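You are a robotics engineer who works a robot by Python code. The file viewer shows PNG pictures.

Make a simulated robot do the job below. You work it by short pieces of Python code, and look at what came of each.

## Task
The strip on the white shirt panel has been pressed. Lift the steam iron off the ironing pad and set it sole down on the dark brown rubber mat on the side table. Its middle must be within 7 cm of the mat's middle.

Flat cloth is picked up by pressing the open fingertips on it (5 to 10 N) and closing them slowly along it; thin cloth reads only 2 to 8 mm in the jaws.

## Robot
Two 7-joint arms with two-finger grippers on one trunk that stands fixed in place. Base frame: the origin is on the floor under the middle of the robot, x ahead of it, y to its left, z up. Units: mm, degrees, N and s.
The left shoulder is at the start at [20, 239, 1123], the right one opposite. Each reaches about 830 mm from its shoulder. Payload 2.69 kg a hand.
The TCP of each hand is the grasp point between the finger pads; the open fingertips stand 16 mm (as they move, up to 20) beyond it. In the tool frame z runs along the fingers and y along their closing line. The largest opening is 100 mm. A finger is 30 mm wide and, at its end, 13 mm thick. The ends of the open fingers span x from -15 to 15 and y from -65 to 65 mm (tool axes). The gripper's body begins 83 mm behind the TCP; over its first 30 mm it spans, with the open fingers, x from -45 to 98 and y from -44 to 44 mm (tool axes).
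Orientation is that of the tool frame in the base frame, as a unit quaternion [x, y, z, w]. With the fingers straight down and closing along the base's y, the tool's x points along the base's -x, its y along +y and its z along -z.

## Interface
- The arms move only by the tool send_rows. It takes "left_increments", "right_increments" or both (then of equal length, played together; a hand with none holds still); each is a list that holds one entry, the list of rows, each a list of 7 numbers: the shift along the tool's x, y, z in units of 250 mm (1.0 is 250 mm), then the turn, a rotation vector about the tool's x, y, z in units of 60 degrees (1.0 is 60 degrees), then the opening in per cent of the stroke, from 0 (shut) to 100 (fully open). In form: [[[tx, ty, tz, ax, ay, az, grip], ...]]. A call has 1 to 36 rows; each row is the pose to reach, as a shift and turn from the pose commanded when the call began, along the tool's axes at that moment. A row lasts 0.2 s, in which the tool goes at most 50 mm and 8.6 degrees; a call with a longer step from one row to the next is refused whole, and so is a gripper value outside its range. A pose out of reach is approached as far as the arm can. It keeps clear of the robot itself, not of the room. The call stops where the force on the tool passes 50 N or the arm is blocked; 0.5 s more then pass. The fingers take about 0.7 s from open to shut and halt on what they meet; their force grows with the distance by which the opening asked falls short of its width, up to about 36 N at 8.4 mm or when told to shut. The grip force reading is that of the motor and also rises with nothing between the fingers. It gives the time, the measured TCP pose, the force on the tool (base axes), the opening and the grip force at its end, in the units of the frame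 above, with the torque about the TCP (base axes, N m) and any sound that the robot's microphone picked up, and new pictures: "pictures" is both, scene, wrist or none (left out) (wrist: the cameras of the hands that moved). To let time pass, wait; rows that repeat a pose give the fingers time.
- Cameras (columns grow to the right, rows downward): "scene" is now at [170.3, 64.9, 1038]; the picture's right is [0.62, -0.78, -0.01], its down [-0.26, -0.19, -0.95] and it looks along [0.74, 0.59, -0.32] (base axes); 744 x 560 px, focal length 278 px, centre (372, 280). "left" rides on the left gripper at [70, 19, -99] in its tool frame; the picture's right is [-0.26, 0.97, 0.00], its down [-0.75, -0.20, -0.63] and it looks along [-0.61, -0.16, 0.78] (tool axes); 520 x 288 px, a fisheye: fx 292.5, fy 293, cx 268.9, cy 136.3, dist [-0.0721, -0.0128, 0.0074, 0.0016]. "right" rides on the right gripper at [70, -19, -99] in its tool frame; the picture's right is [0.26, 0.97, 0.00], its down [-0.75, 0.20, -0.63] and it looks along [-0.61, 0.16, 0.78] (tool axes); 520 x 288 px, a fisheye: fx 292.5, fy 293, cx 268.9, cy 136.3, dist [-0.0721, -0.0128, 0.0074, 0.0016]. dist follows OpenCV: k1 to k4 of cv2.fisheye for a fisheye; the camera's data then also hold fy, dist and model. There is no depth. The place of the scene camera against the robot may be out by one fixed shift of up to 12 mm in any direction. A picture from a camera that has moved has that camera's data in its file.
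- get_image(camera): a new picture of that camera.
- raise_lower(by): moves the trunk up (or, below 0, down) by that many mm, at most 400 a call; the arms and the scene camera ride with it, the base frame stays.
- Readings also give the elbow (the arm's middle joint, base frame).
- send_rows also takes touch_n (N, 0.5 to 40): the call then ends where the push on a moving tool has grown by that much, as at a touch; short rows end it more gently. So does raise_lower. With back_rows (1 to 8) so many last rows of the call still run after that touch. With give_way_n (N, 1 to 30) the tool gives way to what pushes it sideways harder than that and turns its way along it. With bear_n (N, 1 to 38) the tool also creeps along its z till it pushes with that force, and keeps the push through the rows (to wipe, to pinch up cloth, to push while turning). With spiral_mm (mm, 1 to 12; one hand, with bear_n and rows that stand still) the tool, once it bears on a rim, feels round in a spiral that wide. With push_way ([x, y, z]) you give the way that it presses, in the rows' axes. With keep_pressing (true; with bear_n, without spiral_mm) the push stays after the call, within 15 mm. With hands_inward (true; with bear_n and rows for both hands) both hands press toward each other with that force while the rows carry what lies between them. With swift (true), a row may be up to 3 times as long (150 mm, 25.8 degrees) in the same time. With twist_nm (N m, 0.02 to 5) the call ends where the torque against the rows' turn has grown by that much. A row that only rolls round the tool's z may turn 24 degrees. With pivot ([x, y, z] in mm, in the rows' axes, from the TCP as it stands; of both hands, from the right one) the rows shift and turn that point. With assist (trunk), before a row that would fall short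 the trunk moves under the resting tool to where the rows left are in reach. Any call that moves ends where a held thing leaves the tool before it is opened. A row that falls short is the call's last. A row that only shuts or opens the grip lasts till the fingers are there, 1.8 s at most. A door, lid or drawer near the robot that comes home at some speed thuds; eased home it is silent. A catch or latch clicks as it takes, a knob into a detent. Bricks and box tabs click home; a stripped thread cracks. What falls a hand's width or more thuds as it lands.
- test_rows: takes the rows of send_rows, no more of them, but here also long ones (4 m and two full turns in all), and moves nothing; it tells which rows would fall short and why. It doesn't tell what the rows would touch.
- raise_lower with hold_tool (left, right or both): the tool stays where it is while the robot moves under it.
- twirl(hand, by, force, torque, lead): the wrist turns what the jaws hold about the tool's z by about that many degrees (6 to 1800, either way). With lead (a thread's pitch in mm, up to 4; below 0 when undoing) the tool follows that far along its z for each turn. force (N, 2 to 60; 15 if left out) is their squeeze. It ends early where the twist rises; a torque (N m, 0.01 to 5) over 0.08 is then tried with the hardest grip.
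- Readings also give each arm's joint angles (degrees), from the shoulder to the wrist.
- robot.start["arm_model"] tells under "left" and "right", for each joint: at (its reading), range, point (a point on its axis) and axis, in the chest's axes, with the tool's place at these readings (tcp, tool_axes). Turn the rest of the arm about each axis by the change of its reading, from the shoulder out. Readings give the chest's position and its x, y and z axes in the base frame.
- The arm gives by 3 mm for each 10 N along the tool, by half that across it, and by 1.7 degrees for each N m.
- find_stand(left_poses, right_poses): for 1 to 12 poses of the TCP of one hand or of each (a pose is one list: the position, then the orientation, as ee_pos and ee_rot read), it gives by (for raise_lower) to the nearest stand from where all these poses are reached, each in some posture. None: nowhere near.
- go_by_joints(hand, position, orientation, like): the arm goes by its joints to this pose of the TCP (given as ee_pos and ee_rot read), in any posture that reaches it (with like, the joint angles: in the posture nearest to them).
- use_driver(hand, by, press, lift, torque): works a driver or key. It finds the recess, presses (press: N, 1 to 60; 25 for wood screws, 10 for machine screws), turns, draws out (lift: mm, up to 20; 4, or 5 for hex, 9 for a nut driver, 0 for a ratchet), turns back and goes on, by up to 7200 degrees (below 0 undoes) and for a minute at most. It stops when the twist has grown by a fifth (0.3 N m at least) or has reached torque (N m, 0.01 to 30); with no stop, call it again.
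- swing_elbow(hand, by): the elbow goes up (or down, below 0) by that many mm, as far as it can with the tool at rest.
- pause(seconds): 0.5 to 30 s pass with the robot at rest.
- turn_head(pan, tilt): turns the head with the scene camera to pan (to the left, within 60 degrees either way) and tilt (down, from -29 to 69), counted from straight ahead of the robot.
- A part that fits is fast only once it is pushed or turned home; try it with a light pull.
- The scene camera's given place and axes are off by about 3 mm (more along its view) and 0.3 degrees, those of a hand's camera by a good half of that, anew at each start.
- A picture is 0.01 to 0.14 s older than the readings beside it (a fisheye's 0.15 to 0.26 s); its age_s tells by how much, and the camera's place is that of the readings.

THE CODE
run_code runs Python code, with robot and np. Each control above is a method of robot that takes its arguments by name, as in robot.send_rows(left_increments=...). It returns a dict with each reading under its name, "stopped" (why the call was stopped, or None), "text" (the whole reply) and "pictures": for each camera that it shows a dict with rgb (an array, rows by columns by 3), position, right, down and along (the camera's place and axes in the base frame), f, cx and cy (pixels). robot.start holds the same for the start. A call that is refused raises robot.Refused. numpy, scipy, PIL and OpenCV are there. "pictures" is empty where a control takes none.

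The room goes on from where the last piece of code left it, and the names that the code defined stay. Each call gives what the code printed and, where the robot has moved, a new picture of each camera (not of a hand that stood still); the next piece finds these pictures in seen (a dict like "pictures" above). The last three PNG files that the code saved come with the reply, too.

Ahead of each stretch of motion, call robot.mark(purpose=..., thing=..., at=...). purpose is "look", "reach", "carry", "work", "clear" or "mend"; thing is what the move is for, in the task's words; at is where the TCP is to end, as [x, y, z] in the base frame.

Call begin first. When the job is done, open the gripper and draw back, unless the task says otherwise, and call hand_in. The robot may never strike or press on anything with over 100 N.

Request:
begin()

```text
The code runs in /workdir/runs/start0.
time_s: 0.0
left_ee_pos: [336.6, 435.4, 1047.6]
left_ee_rot: [0.0, 1.0, -0.002, 0.001]
left_ft_force: [-0.7, 0.2, -0.2]
left_ft_torque: [-0.01, 0.03, 0.01]
left_gripper_width: 100.1
left_grip_force: 0.2
left_joint angles: [169.2, 10.0, -31.5, 115.8, -2.7, -49.1, -31.1]
left_elbow: [107.0, 310.3, 1428.4]
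right_ee_pos: [364.9, 13.8, 1093.0]
right_ee_rot: [-0.001, 1.0, -0.001, -0.001]
right_ft_force: [0.7, -0.7, -0.8]
right_ft_torque: [0.02, -0.01, -0.04]
right_gripper_width: 100.0
right_grip_force: 0.0
right_joint angles: [129.0, 11.8, 78.9, 99.1, 126.6, 83.1, -98.8]
right_elbow: [272.7, -276.7, 1321.0]
trunk travel left (down, up): [-350.0, 340.0]
chest position: [19.4, 0.1, 1123.0]
chest axes: [[0.9999, 0.0003, -0.0172], [-0.0003, 1.0, -0.0001], [0.0172, 0.0001, 0.9999]]
head pan, tilt: [38.3, 17.8]
at 0 s; pictures: scene, right, left
```

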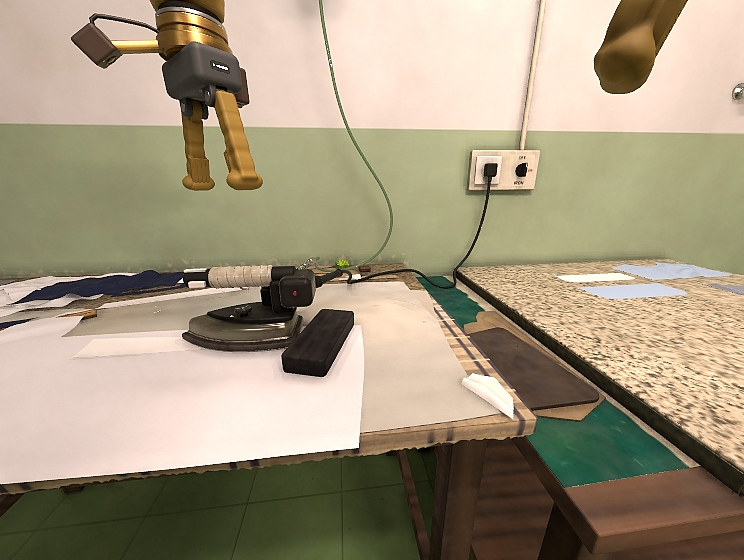

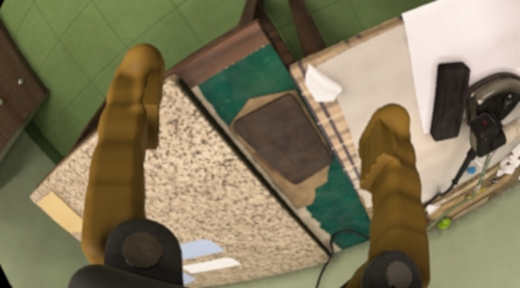

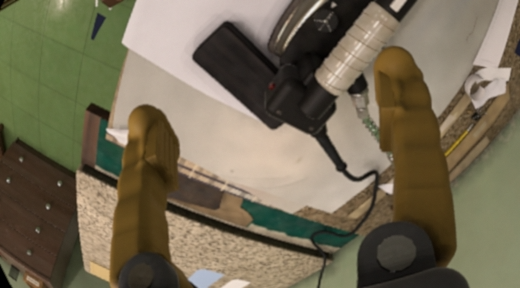

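```python
from PIL import Image
import cv2, json
S=robot.start
print(S.keys())
P0=S['pictures']
for k,p in P0.items():
    print(k,{a:(b if a!='rgb' else b.shape) for a,b in p.items()})
print(S['arm_model'])
def big(p,name,box=None,s=3):
    im=Image.fromarray(p['rgb'])
    if box: im=im.crop(box)
    im=im.resize((im.width*s,im.height*s),Image.BICUBIC); im.save(name)
big(P0['scene'],'a.png',(160,230,400,390),5)
big(P0['left'],'b.png',None,3)
big(P0['right'],'c.png',None,3)
```

```text
dict_keys(['stopped', 'text', 'time_s', 'left_ee_pos', 'left_ee_rot', 'left_ft_force', 'left_ft_torque', 'left_gripper_width', 'left_grip_force', 'left_joint angles', 'left_elbow', 'right_ee_pos', 'right_ee_rot', 'right_ft_force', 'right_ft_torque', 'right_gripper_width', 'right_grip_force', 'right_joint angles', 'right_elbow', 'trunk travel left (down, up)', 'chest position', 'chest axes', 'head pan, tilt', 'pictures', 'arm_model'])
scene {'position': array([ 170.3,   64.9, 1038. ]), 'right': array([ 0.6195, -0.7849, -0.0106]), 'down': array([-0.2562, -0.1894, -0.9479]), 'along': array([ 0.742 ,  0.5899, -0.3184]), 'f': 278.1, 'cx': 372.0, 'cy': 280.0, 'age_s': 0.05, 'rgb': (560, 744, 3)}
right {'position': array([ 295.2,   -3.8, 1190.9]), 'right': array([-0.2594,  0.9658, -0.0024]), 'down': array([0.7504, 0.2032, 0.629 ]), 'along': array([ 0.608 ,  0.1613, -0.7774]), 'f': 292.5, 'cx': 268.9, 'cy': 136.3, 'fy': 293.0, 'dist': array([-0.0721, -0.0128,  0.0074,  0.0016]), 'model': 'fisheye', 'age_s': 0.219, 'rgb': (288, 520, 3)}
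left {'position': array([ 267.1,  454.1, 1147.6]), 'right': array([ 0.2557,  0.9668, -0.003 ]), 'down': array([ 0.7506, -0.1966,  0.6309]), 'along': array([ 0.6093, -0.1636, -0.7759]), 'f': 292.5, 'cx': 268.9, 'cy': 136.3, 'fy': 293.0, 'dist': array([-0.0721, -0.0128,  0.0074,  0.0016]), 'model': 'fisheye', 'age_s': 0.24, 'rgb': (288, 520, 3)}
{'left': {'at': [169.17, 10.0, -31.52, 115.77, -2.67, -49.07, -31.06], 'range': [[-66.0, 170.0], [-23.0, 147.0], [-147.0, 147.0], [2.0, 144.0], [-164.0, 164.0], [-115.0, 115.0], [-172.0, 172.0]], 'point': [[0.6, 169.7, 0.4], [0.6, 238.7, 0.5], [16.9, 255.5, 94.3], [79.3, 309.9, 306.3], [158.1, 358.1, 268.8], [293.6, 436.7, 140.6], [295.5, 436.5, 85.6]], 'axis': [[0.0, -1.0, -0.0001], [-0.9853, 0.0, 0.171], [-0.1684, -0.1736, -0.9703], [-0.5404, 0.8395, -0.0564], [-0.6692, -0.3882, 0.6337], [0.516, -0.8563, 0.0204], [-0.0344, 0.0031, 0.9994]], 'slides': [False, False, False, False, False, False, False], 'tcp': [300.6, 436.1, -64.3], 'tool_axes': [[-0.9994, -0.0005, -0.0344], [-0.0004, 1.0, -0.0031], [0.0344, -0.0031, -0.9994]]}, 'right': {'at': [129.05, 11.84, 78.93, 99.14, 126.58, 83.07, -98.78], 'range': [[-66.0, 170.0], [-23.0, 147.0], [-147.0, 147.0], [2.0, 144.0], [-164.0, 164.0], [-115.0, 115.0], [-172.0, 172.0]], 'point': [[0.6, -169.9, 0.4], [0.6, -238.9, 0.4], [73.1, -258.7, 61.3], [250.5, -276.6, 202.9], [288.4, -184.7, 210.0], [319.8, 13.8, 186.3], [321.7, 13.7, 131.3]], 'axis': [[0.0, -1.0, -0.0001], [0.6432, 0.0, -0.7657], [0.7494, -0.2053, 0.6295], [-0.6011, 0.1879, 0.7768], [0.1552, 0.9809, -0.1172], [-0.9878, 0.1522, -0.0339], [0.034, -0.0019, -0.9994]], 'slides': [False, False, False, False, False, False, False], 'tcp': [326.8, 13.4, -18.6], 'tool_axes': [[-0.9994, -0.0005, -0.034], [-0.0004, 1.0, -0.0019], [0.034,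 -0.0019, -0.9994]]}}
at 0 s; pictures: a.png, b.png, c.png
```

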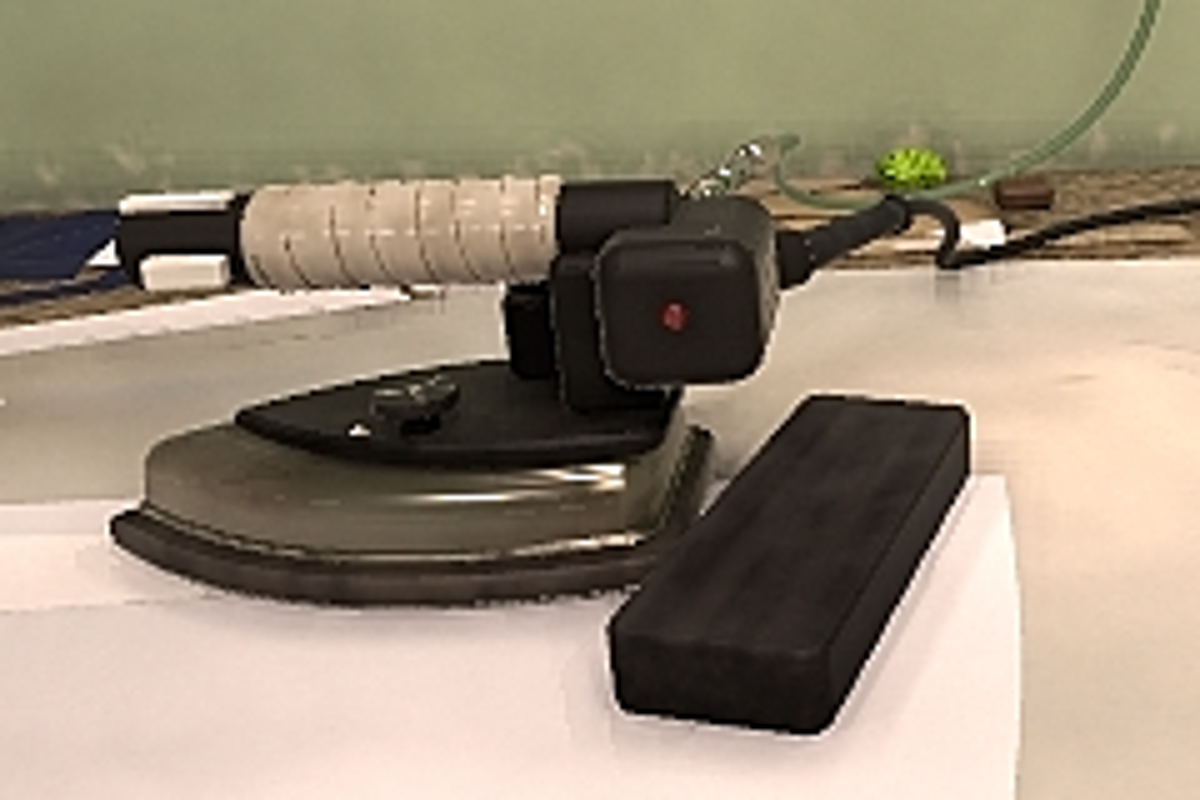

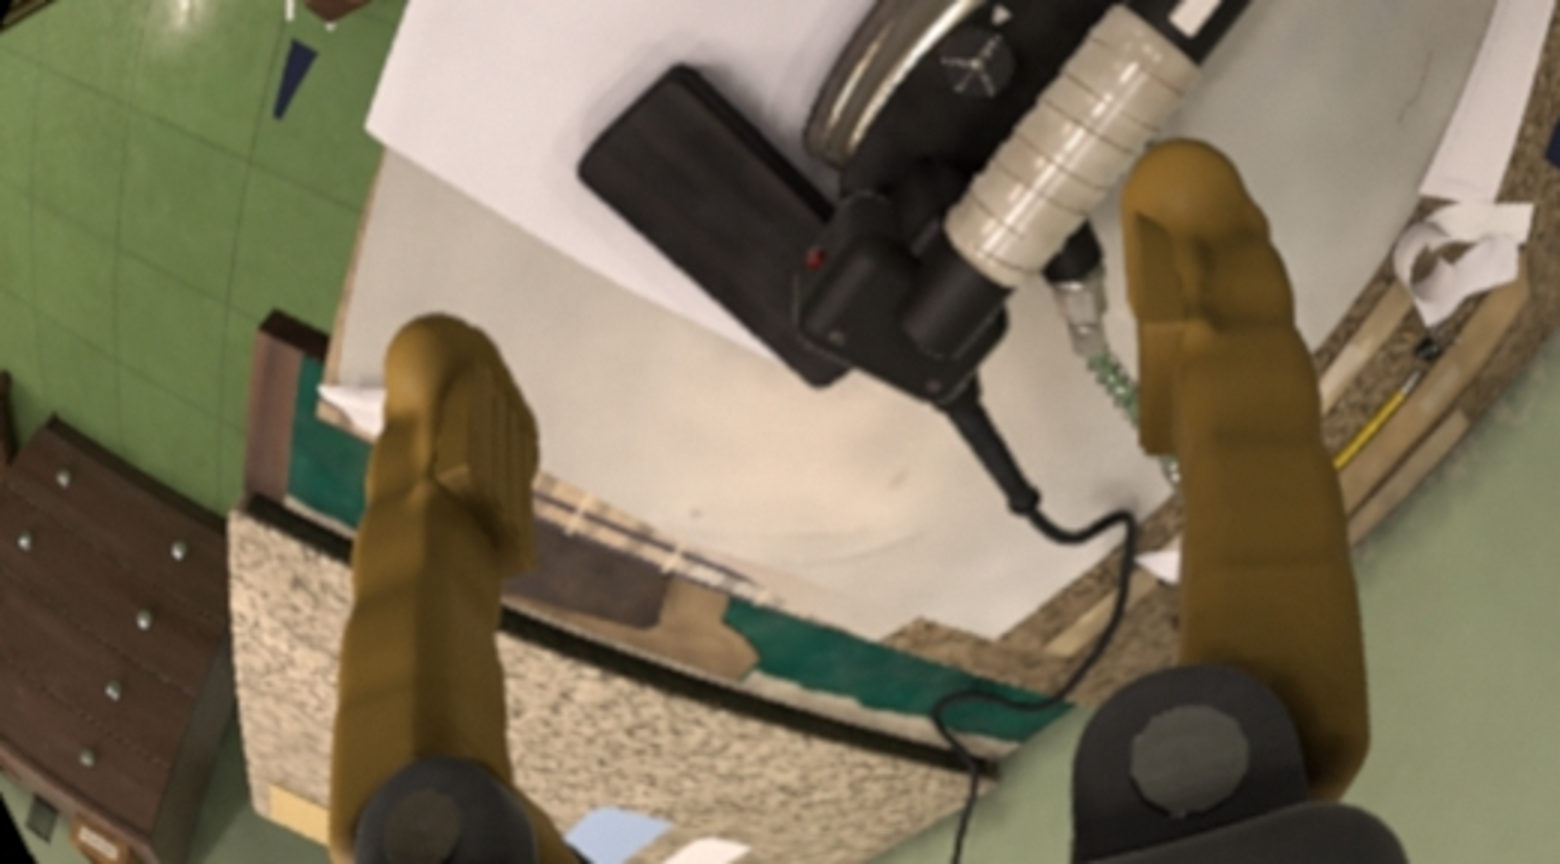

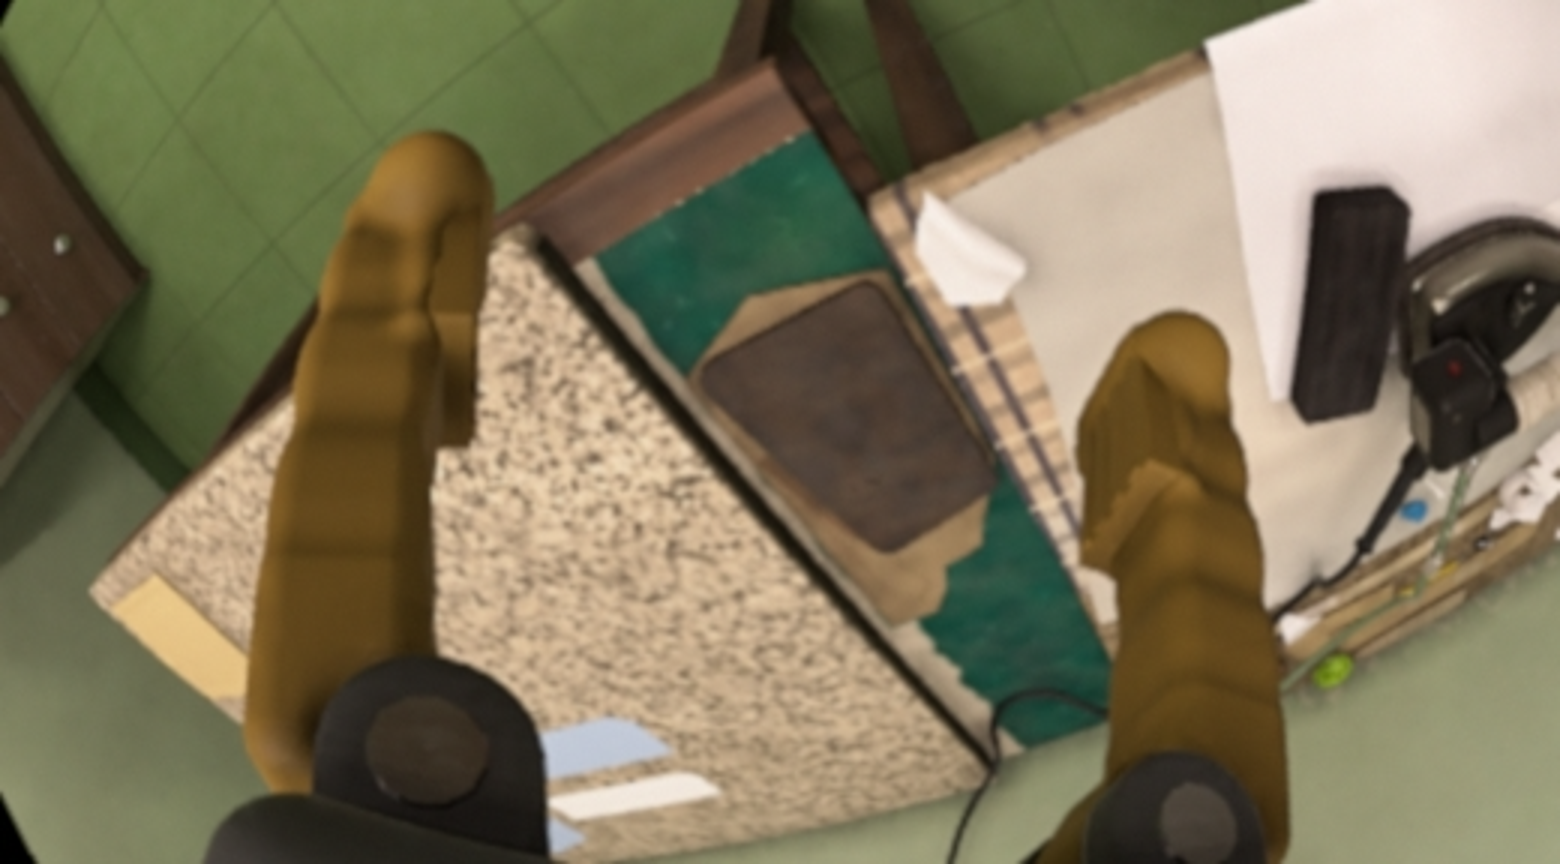

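```python
from scipy.spatial.transform import Rotation as R
def ray(p,u,v):
    if p.get('model')=='fisheye':
        K=np.array([[p['f'],0,p['cx']],[0,p['fy'],p['cy']],[0,0,1]])
        x,y=cv2.fisheye.undistortPoints(np.array([[[u,v]]],float),K,np.array(p['dist'],float))[0,0]
    else:
        x,y=(u-p['cx'])/p['f'],(v-p['cy'])/p['f']
    d=x*np.array(p['right'])+y*np.array(p['down'])+np.array(p['along'])
    return np.array(p['position'],float),d/np.linalg.norm(d)
def proj(p,X):
    X=np.atleast_2d(X)-p['position']
    c=np.stack([X@p['right'],X@p['down'],X@p['along']],1)
    if p.get('model')=='fisheye':
        r=np.hypot(c[:,0],c[:,1]); th=np.arctan2(r,c[:,2]); k=p['dist']
        td=th*(1+k[0]*th**2+k[1]*th**4+k[2]*th**6+k[3]*th**8)
        return np.stack([p['cx']+p['f']*td*c[:,0]/r,p['cy']+p['fy']*td*c[:,1]/r],1)
    return np.stack([p['cx']+p['f']*c[:,0]/c[:,2],p['cy']+p['f']*c[:,1]/c[:,2]],1)
def tri(*obs):
    A=np.zeros((3,3));b=np.zeros(3);rs=[]
    for p,u,v in obs:
        o,d=ray(p,u,v);M=np.eye(3)-np.outer(d,d);A+=M;b+=M@o;rs.append((o,M))
    X=np.linalg.solve(A,b)
    return X.round(1),[round(float(np.linalg.norm(M@(X-o))),1) for o,M in rs]
def onz(p,u,v,z):
    o,d=ray(p,u,v);return (o+d*(z-o[2])/d[2]).round(1)
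sc,le,ri=P0['scene'],P0['left'],P0['right']
from PIL import ImageDraw
def grid(p,name,box,s,step=10,pts=None):
    im=Image.fromarray(p['rgb']).crop(box); im=im.resize((im.width*s,im.height*s),Image.BICUBIC)
    d=ImageDraw.Draw(im)
    for u in range((box[0]//step+1)*step,box[2],step):
        x=(u-box[0]+.5)*s; d.line([(x,0),(x,8)],fill='red'); d.text((x+2,8),str(u),fill='red')
    for v in range((box[1]//step+1)*step,box[3],step):
        y=(v-box[1]+.5)*s; d.line([(0,y),(8,y)],fill='red'); d.text((10,y-5),str(v),fill='red')
    if pts is not None:
        for u,v in proj(p,np.array(pts)):
            x=(u-box[0]+.5)*s;y=(v-box[1]+.5)*s; d.ellipse([x-3,y-3,x+3,y+3],outline='cyan')
    im.save(name)
grid(sc,'a.png',(420,260,700,500),5)
grid(ri,'b.png',(400,30,520,230),6)
grid(le,'c.png',(180,0,440,190),5)
```

```text
at 0 s; pictures: a.png, b.png, c.png
```

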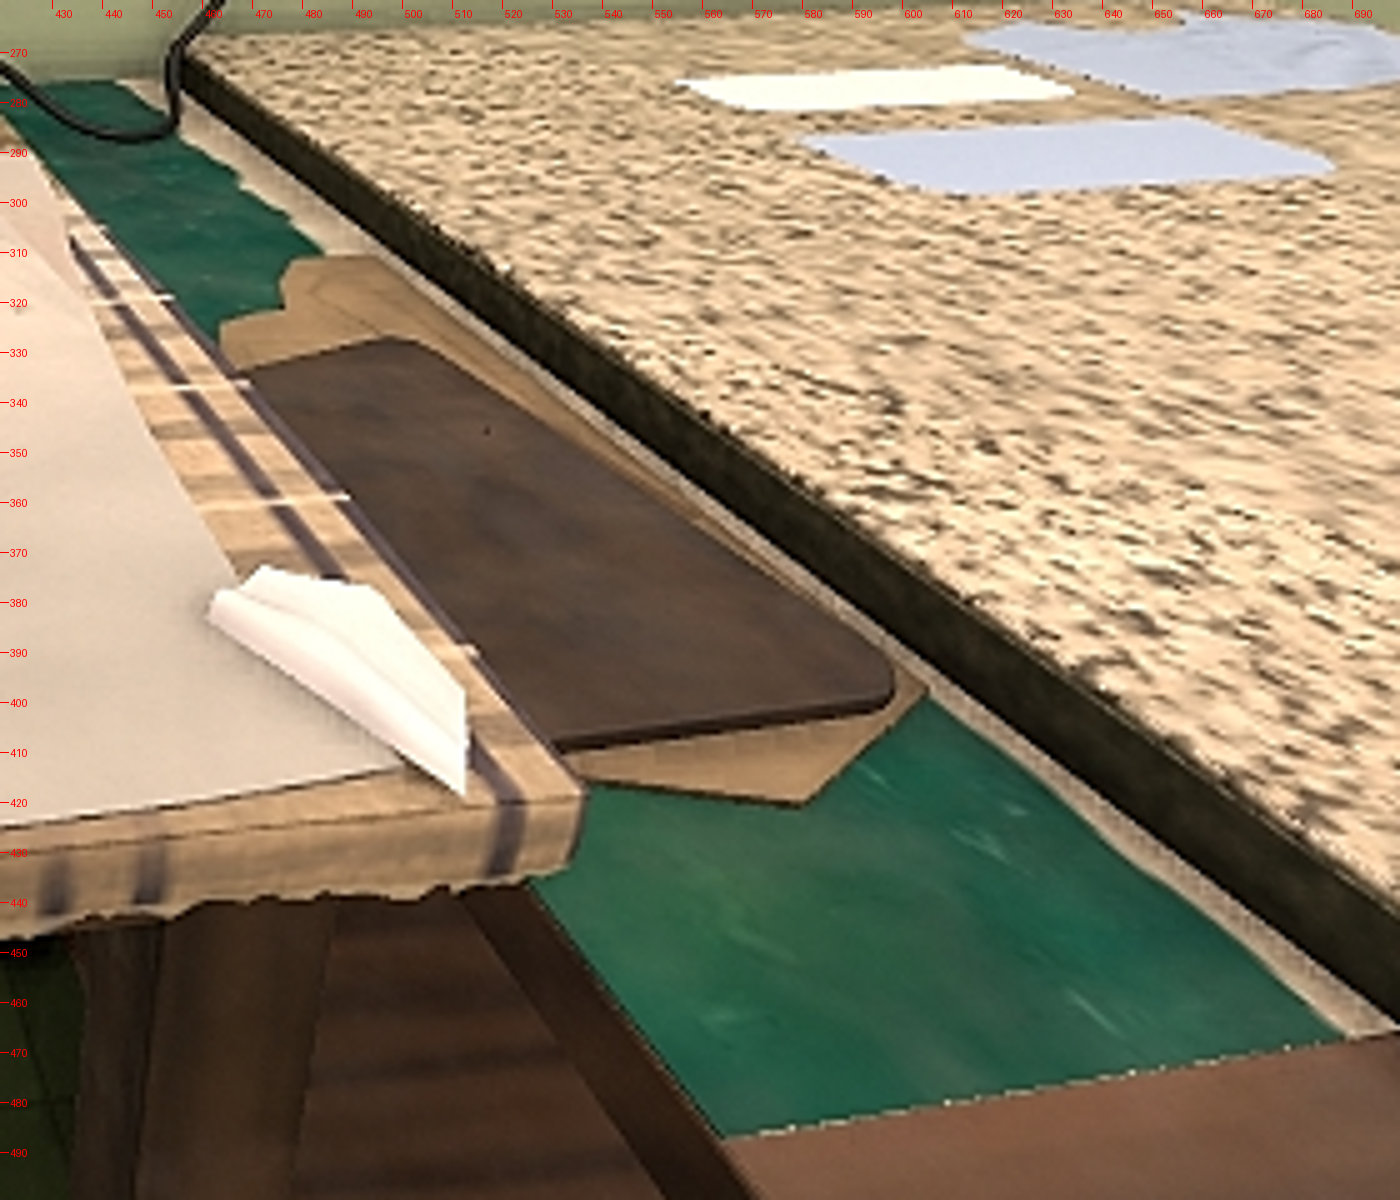

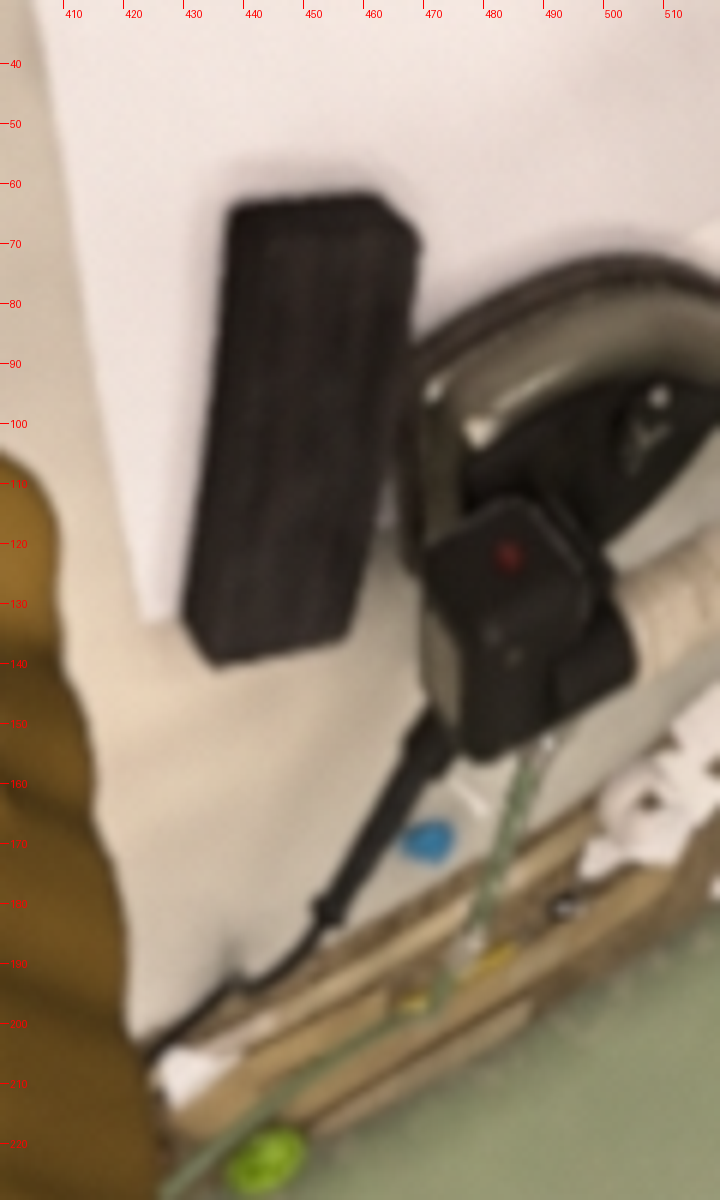

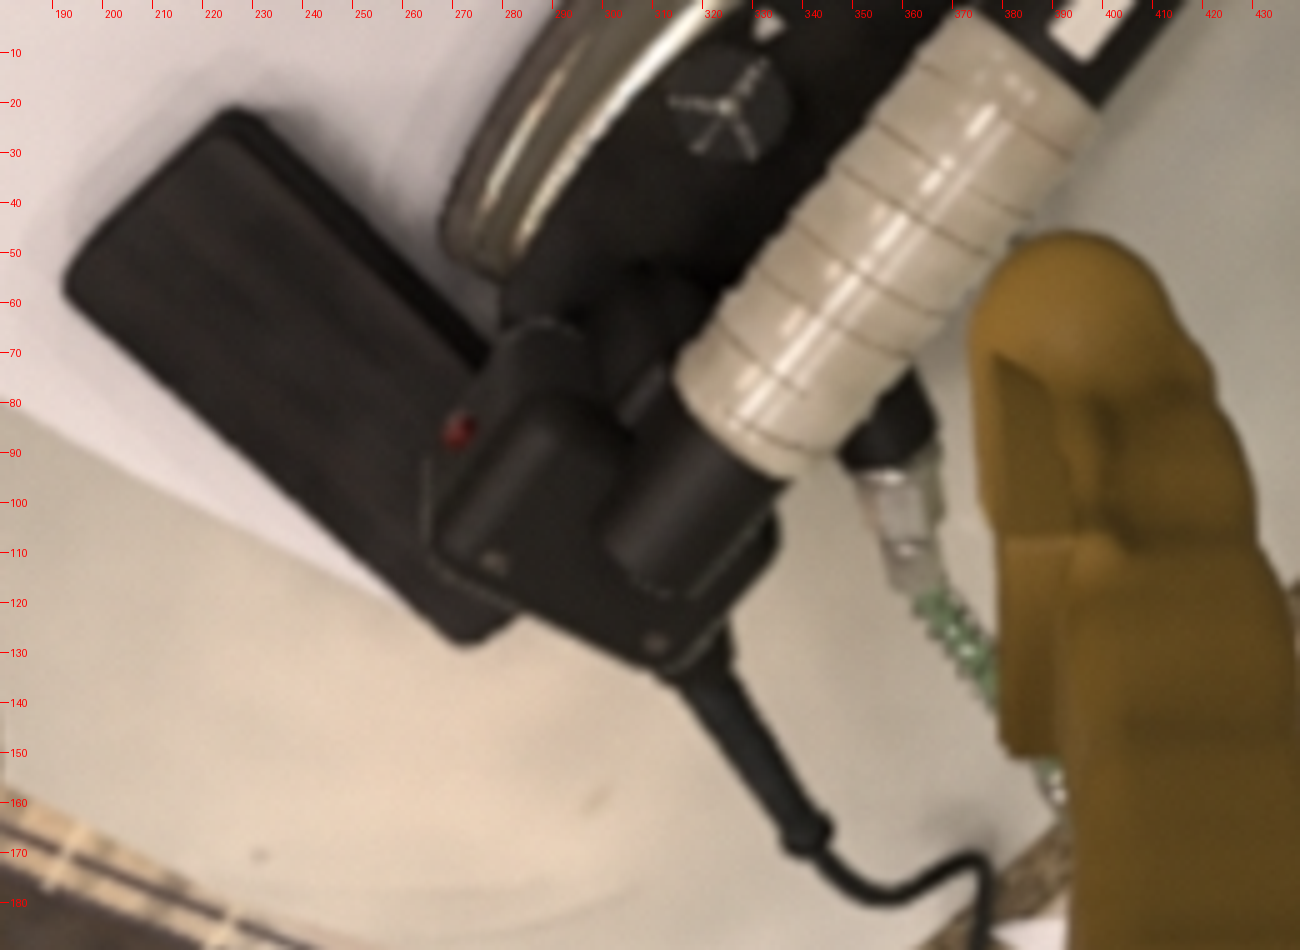

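```python
print('lamp',tri((sc,294.5,292.7),(ri,484.2,121.9),(le,271.2,85.7)))
print('lamp lr',tri((ri,484.2,121.9),(le,271.2,85.7)))
print('dial',tri((sc,242.5,307.5),(ri,507,102),(le,325,20.7)))
print('panel far corner',tri((sc,360.3,325),(ri,423.5,133)))
print('panel near corner',tri((sc,359,448),(ri,402.3,14),(le,122,42.4)))
print('table corner',tri((sc,536.5,418),(ri,289.7,66.3)))
print('cord knob',tri((sc,340,272),(ri,454,181.5),(le,340.6,165.7)))
print('mat near right',tri((sc,598.5,397),(ri,232,125.5)))
print('mat far right',tri((sc,499,326.7),(ri,295.5,184)))
print('cardboard corner',tri((sc,580,420),(ri,248,98.7)))
print('green near left',tri((sc,564,487),(ri,269.7,43.5)))
print('green near right',tri((sc,689,467),(ri,198.3,86)))
print('lime',tri((sc,342,263),(ri,444,223)))
grid(sc,'a.png',(170,250,370,390),7)
grid(ri,'b.png',(160,10,400,270),5)
```

```text
lamp (array([413.9, 415.9, 877.8]), [3.0, 2.8, 1.3])
lamp lr (array([414.3, 416.6, 874.4]), [0.8, 0.8])
dial (array([363.2, 487.7, 851.2]), [2.9, 3.5, 1.1])
panel far corner (array([518.3, 369.5, 794.4]), [1.0, 1.0])
panel near corner (array([329.9, 214.2, 782. ]), [2.2, 1.8, 0.6])
table corner (array([466.3,  73.7, 797.9]), [0.8, 0.8])
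cord knob (array([573.1, 476.3, 860.6]), [5.0, 3.0, 3.0])
mat near right (array([641.5,  12.6, 738.1]), [1.2, 1.2])
mat far right (array([762.3, 184.4, 746.8]), [0.9, 0.9])
cardboard corner (array([576. ,  30.5, 735.3]), [0.4, 0.4])
green near left (array([461.7,  39.3, 732.1]), [2.1, 2.1])
green near right (array([568.9, -66.5, 737.1]), [3.5, 3.5])
lime (array([777.9, 666.1, 809. ]), [2.1, 2.1])
at 0 s; pictures: a.png, b.png
```

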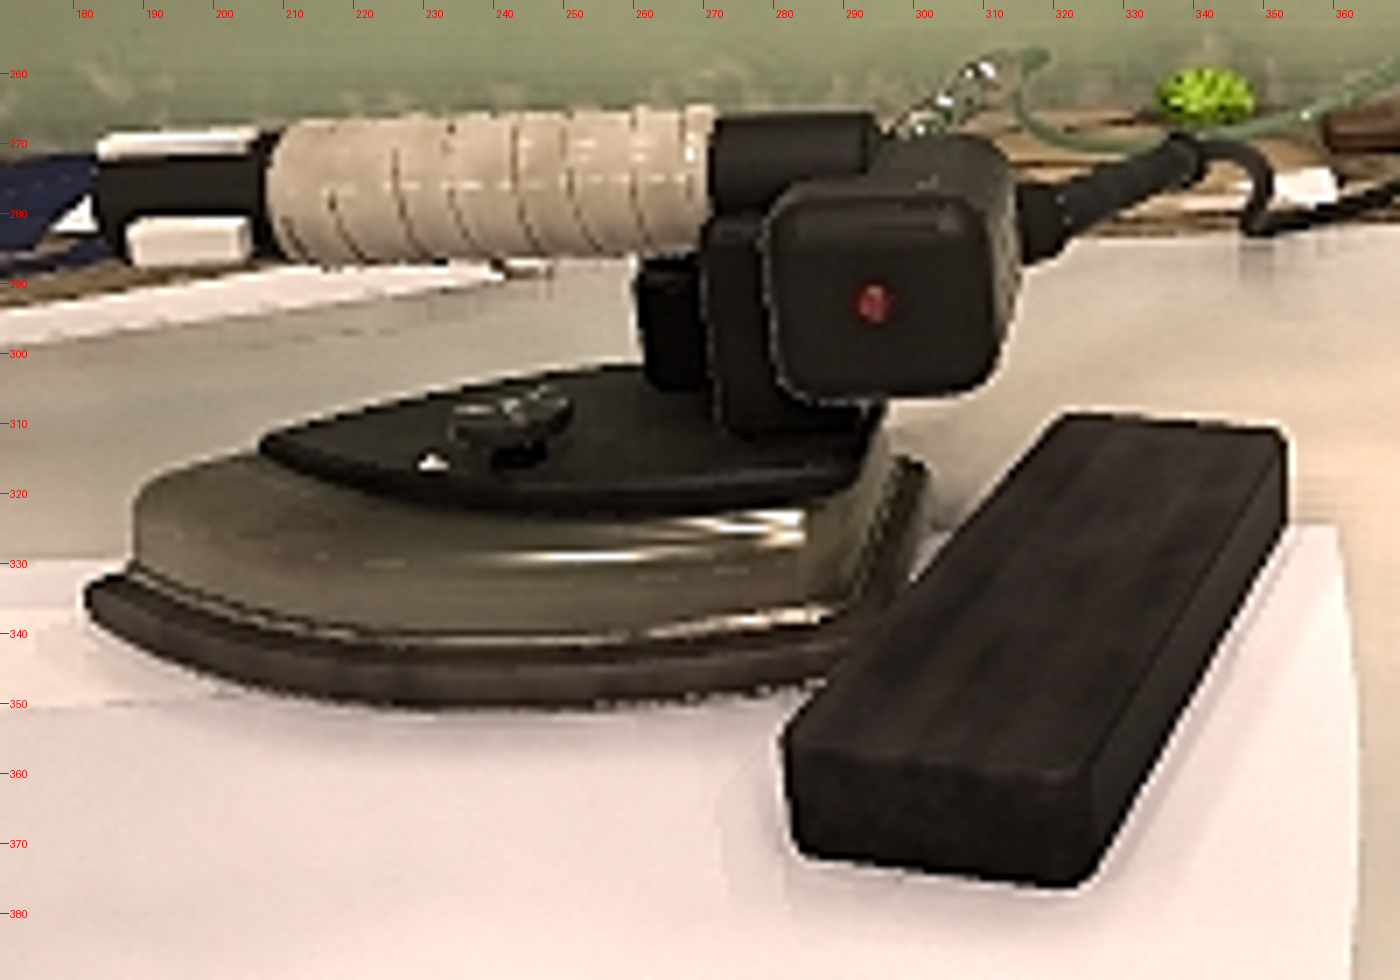

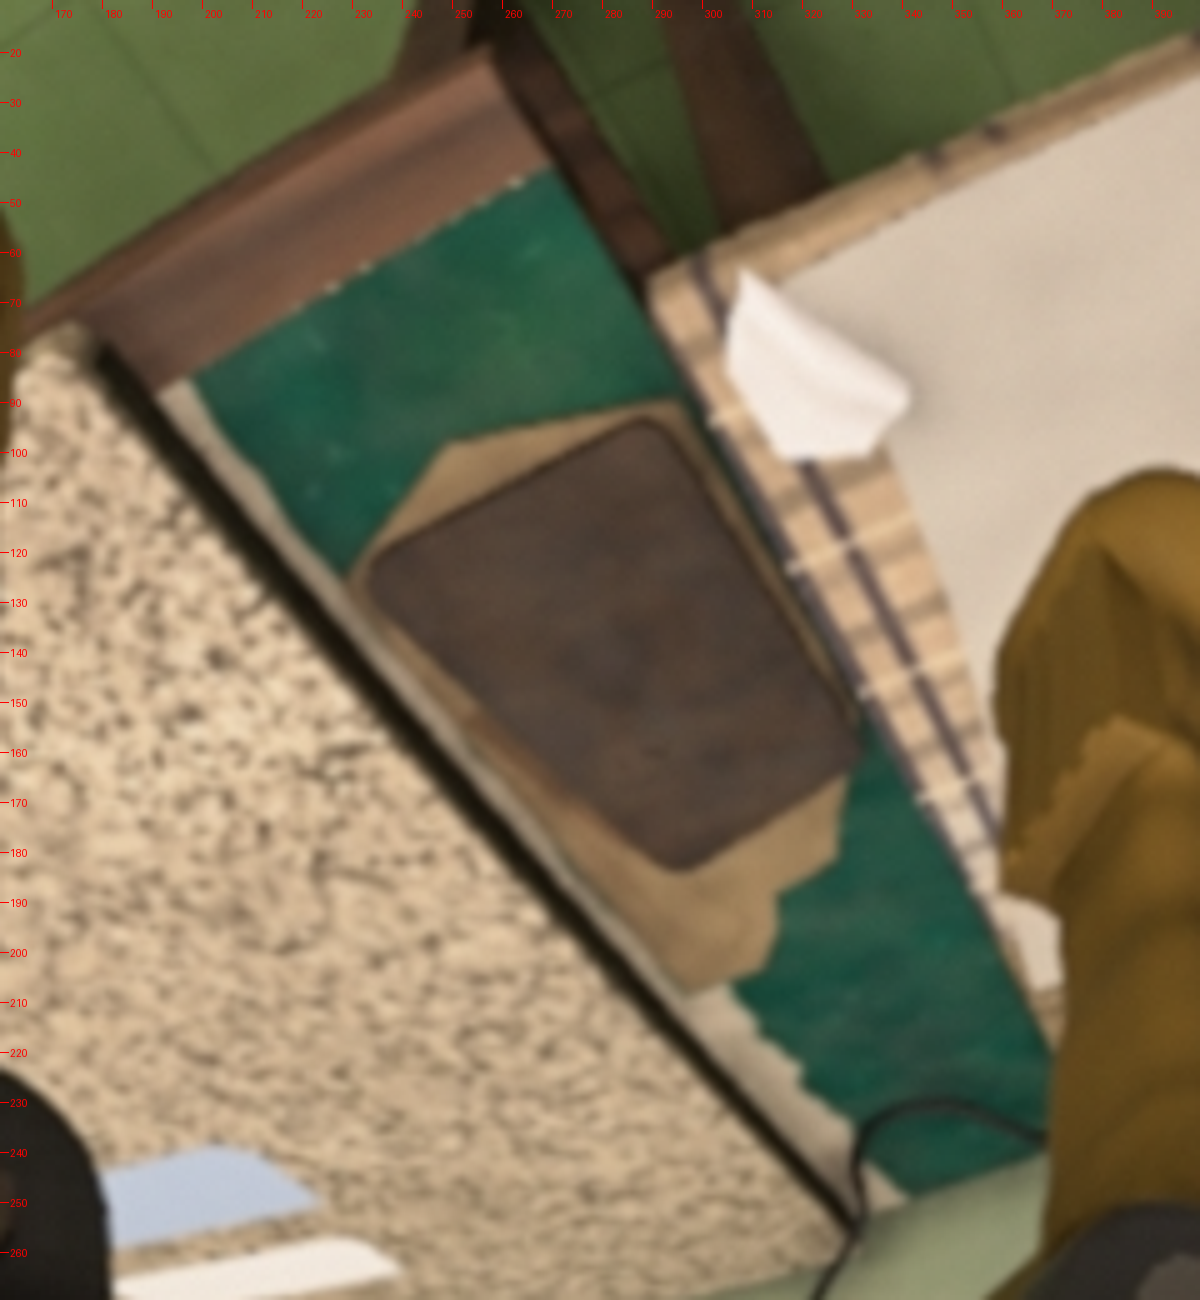

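```python
def ortho(p,z,x0,x1,y0,y1,s=1.5):
    # image: up=+x, left=+y
    xs=np.arange(x1,x0,-1/s); ys=np.arange(y1,y0,-1/s)
    X,Y=np.meshgrid(xs,ys,indexing='ij')
    uv=proj(p,np.stack([X.ravel(),Y.ravel(),np.full(X.size,z)],1)).astype(np.float32)
    im=cv2.remap(p['rgb'],uv[:,0].reshape(X.shape),uv[:,1].reshape(X.shape),cv2.INTER_CUBIC)
    im=Image.fromarray(im); d=ImageDraw.Draw(im)
    for x in range((x0//50+1)*50,x1,50):
        d.text((2,(x1-x)*s-5),str(x),fill='red')
        for y in range((y0//50+1)*50,y1,50):
            a,b=(y1-y)*s,(x1-x)*s
            d.line([(a-3,b),(a+3,b)],fill='cyan'); d.line([(a,b-3),(a,b+3)],fill='cyan')
    for y in range((y0//50+1)*50,y1,50): d.text(((y1-y)*s-8,2),str(y),fill='red')
    return im
def side(*ims):
    o=Image.new('RGB',(sum(i.width for i in ims),max(i.height for i in ims)));x=0
    for i in ims:o.paste(i,(x,0));x+=i.width
    return o
side(ortho(sc,742,400,950,-100,350),ortho(ri,742,400,950,-100,350)).save('a.png')
side(ortho(sc,790,200,700,250,700,1.2),ortho(le,790,200,700,250,700,1.2),ortho(ri,790,200,700,250,700,1.2)).save('b.png')
# handle: silhouette edges
from scipy.optimize import least_squares
obs=[(sc,215,266.2),(sc,240,265.6),(sc,270,265),(sc,215,286.8),(sc,240,286.5),(sc,268,286),
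     (le,315,71),(le,341,37),(le,366,7),(le,347,90),(le,372,58),(le,396,25)]
def res(q):
    a=np.array([q[0],480,q[1]]);d=np.array([np.cos(q[2]),np.sin(q[2]),q[4]]);d/=np.linalg.norm(d)
    r=[]
    for p,u,v in obs:
        o,e=ray(p,u,v);n=np.cross(e,d);n/=np.linalg.norm(n);r.append(abs((a-o)@n)-q[3])
    return r
f=least_squares(res,[400,900,2.3,17,0]);print(f.x,np.degrees(f.x[2]),np.round(f.fun,1))
q=f.x;a=np.array([q[0],480,q[1]]);d=np.array([np.cos(q[2]),np.sin(q[2]),q[4]]);d/=np.linalg.norm(d)
def closest(p,u,v):
    o,e=ray(p,u,v);t=np.linalg.lstsq(np.stack([d,-e],1),o-a,rcond=None)[0];return (a+t[0]*d).round(1),t[0].round(1)
print(closest(sc,271,276),closest(sc,212,276),closest(sc,186,278),closest(le,326,84),closest(le,386,12))
print('nose',onz(sc,181.5,336,795), 'heel',onz(sc,302,317,803),onz(le,268,50,795))
```

```text
[4.08071340e+02 8.98753100e+02 2.36413818e+00 1.71401366e+01
 2.72245884e-02] 135.45513994234022 [-0.2  0.1  0.3 -0.4  0.2  0.5  0.7  0.4 -1.4  1.   0.2 -1.4]
(array([413.5, 474.7, 898.5]), np.float64(-7.6)) (array([347.2, 539.9, 901.1]), np.float64(85.4)) (array([319. , 567.7, 902.2]), np.float64(125.1)) (array([414.4, 473.8, 898.5]), np.float64(-8.9)) (array([346.5, 540.6, 901.1]), np.float64(86.5))
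nose [299.1 592.2 795. ] heel [463.9 470.3 803. ] [405.1 415.3 795. ]
at 0 s; pictures: a.png, b.png
```

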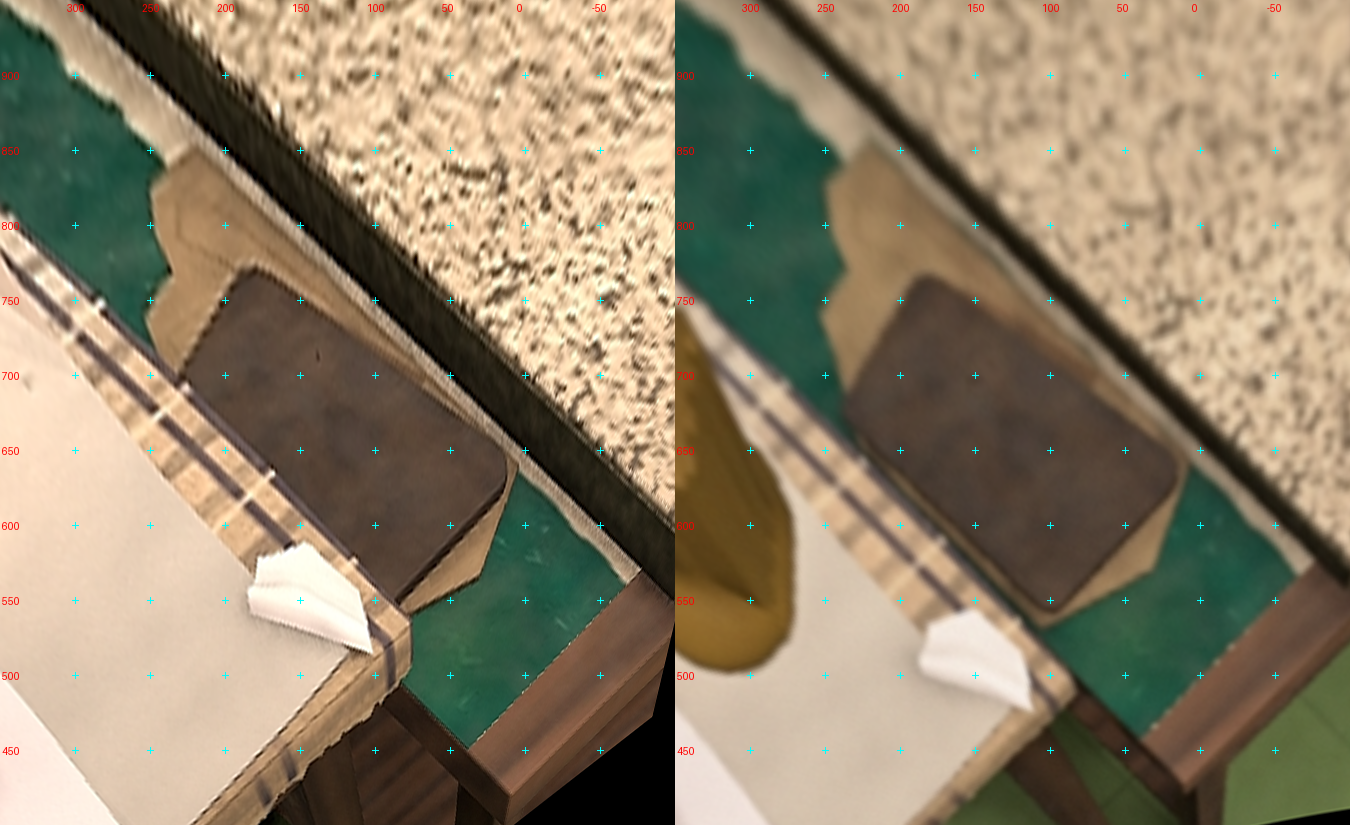

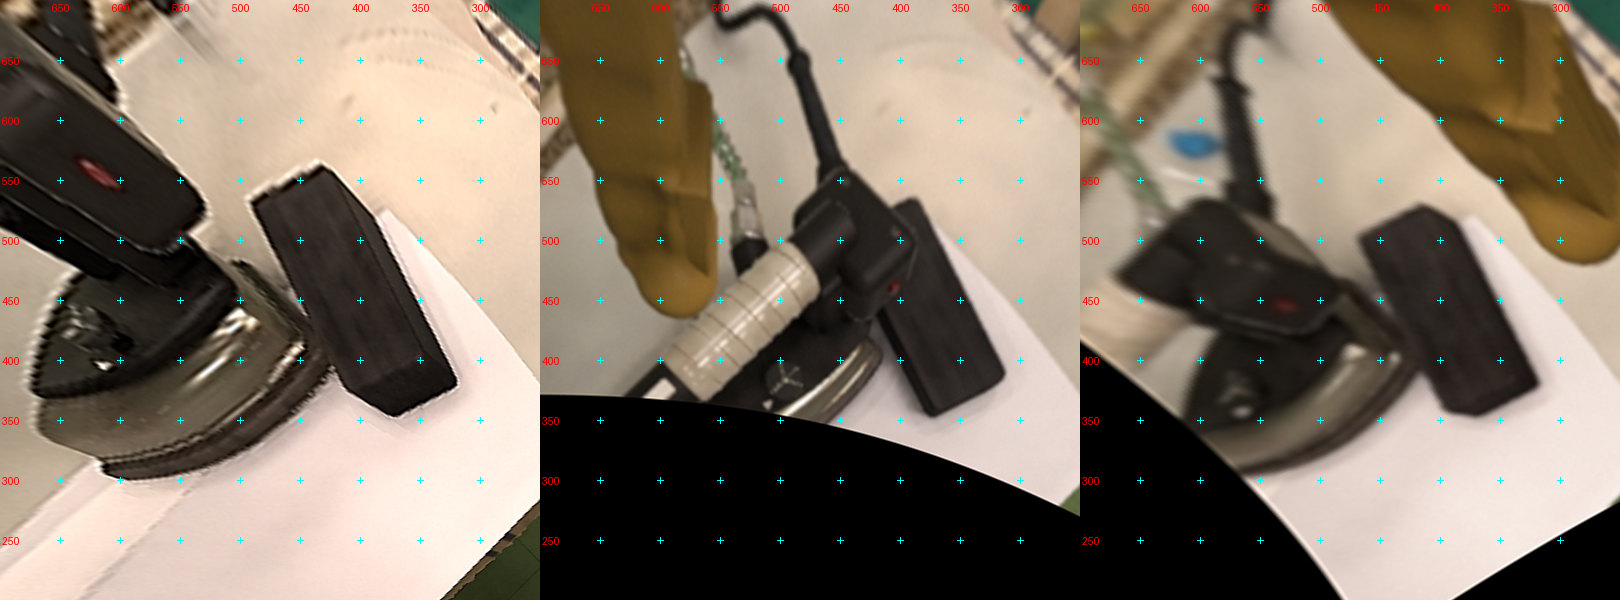

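```python
hd=np.array([np.cos(q[2]),np.sin(q[2]),0]); hl=np.array([-hd[1],hd[0],0])
def ironc(X):
    X=np.array(X)-np.array([a[0],a[1],790]); return np.round([X@hd,X@hl,X[2]],0)
for n,o in dict(springend=[(sc,310,259.5),(le,391,158),(ri,478,186)],
                guardroot=[(sc,319,281),(le,321,134),(ri,471.5,154)],
                knob=[(sc,338,272),(le,340.6,165.7),(ri,454,181.5)],
                knob2=[(le,340.6,165.7),(ri,454,181.5)],
                cordtouch=[(sc,349,281.5),(le,375,171),(ri,438.5,194)],
                cordlow=[(sc,446,287),(le,321,232),(ri,348,230.5)]).items():
    X,e=tri(*o); print(n,X,e,ironc(X))
for z in (830,850,870): print(z,ironc(onz(le,357,85,z)),ironc(onz(le,360,105,z)),ironc(onz(le,364,120,z)))
# edges
def line3(obs):
    # horizontal line through rays
    def r(q):
        n=np.array([np.sin(q[0]),-np.cos(q[0]),0]);dd=np.array([np.cos(q[0]),np.sin(q[0]),0]);A=np.array([655,132,q[2]])+n*q[1]
        out=[]
        for p,u,v in obs:
            o,e=ray(p,u,v);m=np.cross(e,dd);m/=np.linalg.norm(m);out.append((A-o)@m)
        return out
    f=least_squares(r,[0.8,0,780]);return np.degrees(f.x[0]).round(1),f.x[1:].round(1),np.round(f.fun,1)
print('iron table edge',line3([(sc,536,417),(sc,489,359),(sc,454,319),(ri,289,67),(ri,317,123),(ri,343,169),(le,197,172),(le,225,186)]))
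print('iron table edge',line3([(sc,536,417),(sc,489,359),(sc,454,319),(ri,289,67),(ri,317,123),(ri,343,169)]))
print('granite top edge',line3([(sc,699,441),(sc,600,371),(sc,520,314),(ri,179,81),(ri,248,165),(ri,325,252)]))
print('granite low edge',line3([(sc,699,464),(sc,600,389),(sc,520,328),(ri,191,88),(ri,252,162),(ri,300,216)]))
# socket
print(ray(sc,490,170))
grid(sc,'a.png',(280,0,560,310),4,20)
grid(le,'b.png',(60,100,420,288),4)
```

```text
springend [555.8 547.  881.2] [4.3, 1.7, 4.5] [ -58. -151.   91.]
guardroot [495.9 456.4 867.6] [3.9, 3.7, 6.4] [-79. -45.  78.]
knob [571.5 477.  861.2] [3.9, 1.9, 3.4] [-119. -113.   71.]
knob2 [573.9 478.6 856.3] [0.5, 0.5] [-119. -115.   66.]
cordtouch [673.7 545.6 797.9] [4.3, 3.2, 1.7] [-143. -233.    8.]
cordlow [955.8 411.2 730.9] [17.0, 6.4, 11.2] [-439. -335.  -59.]
830 [-13. -66.  40.] [-35. -89.  40.] [ -51. -111.   40.]
850 [ -7. -54.  60.] [-27. -76.  60.] [-42. -96.  60.]
870 [ -1. -43.  80.] [-20. -63.  80.] [-34. -82.  80.]
iron table edge (np.float64(44.9), array([-80.4, 776.7]), array([-5. , -8.4, -8.6,  5.9, -1.1, -0.4, 11.8,  6.7]))
iron table edge (np.float64(43.6), array([-83.8, 793.3]), array([ 0.3, -1.2,  0.9,  1.6, -2.6,  0.9]))
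granite top edge (np.float64(44.4), array([ 86.6, 770.3]), array([-0. ,  0.2, -0.2, -0.1,  0.1,  0. ]))
granite low edge (np.float64(45.3), array([ 91.5, 738.6]), array([-0.5,  0.1,  0.4,  0.6, -0.8,  0.2]))
(array([ 170.3,   64.9, 1038. ]), array([0.95687515, 0.2869911 , 0.0450117 ]))
at 0 s; pictures: a.png, b.png
```

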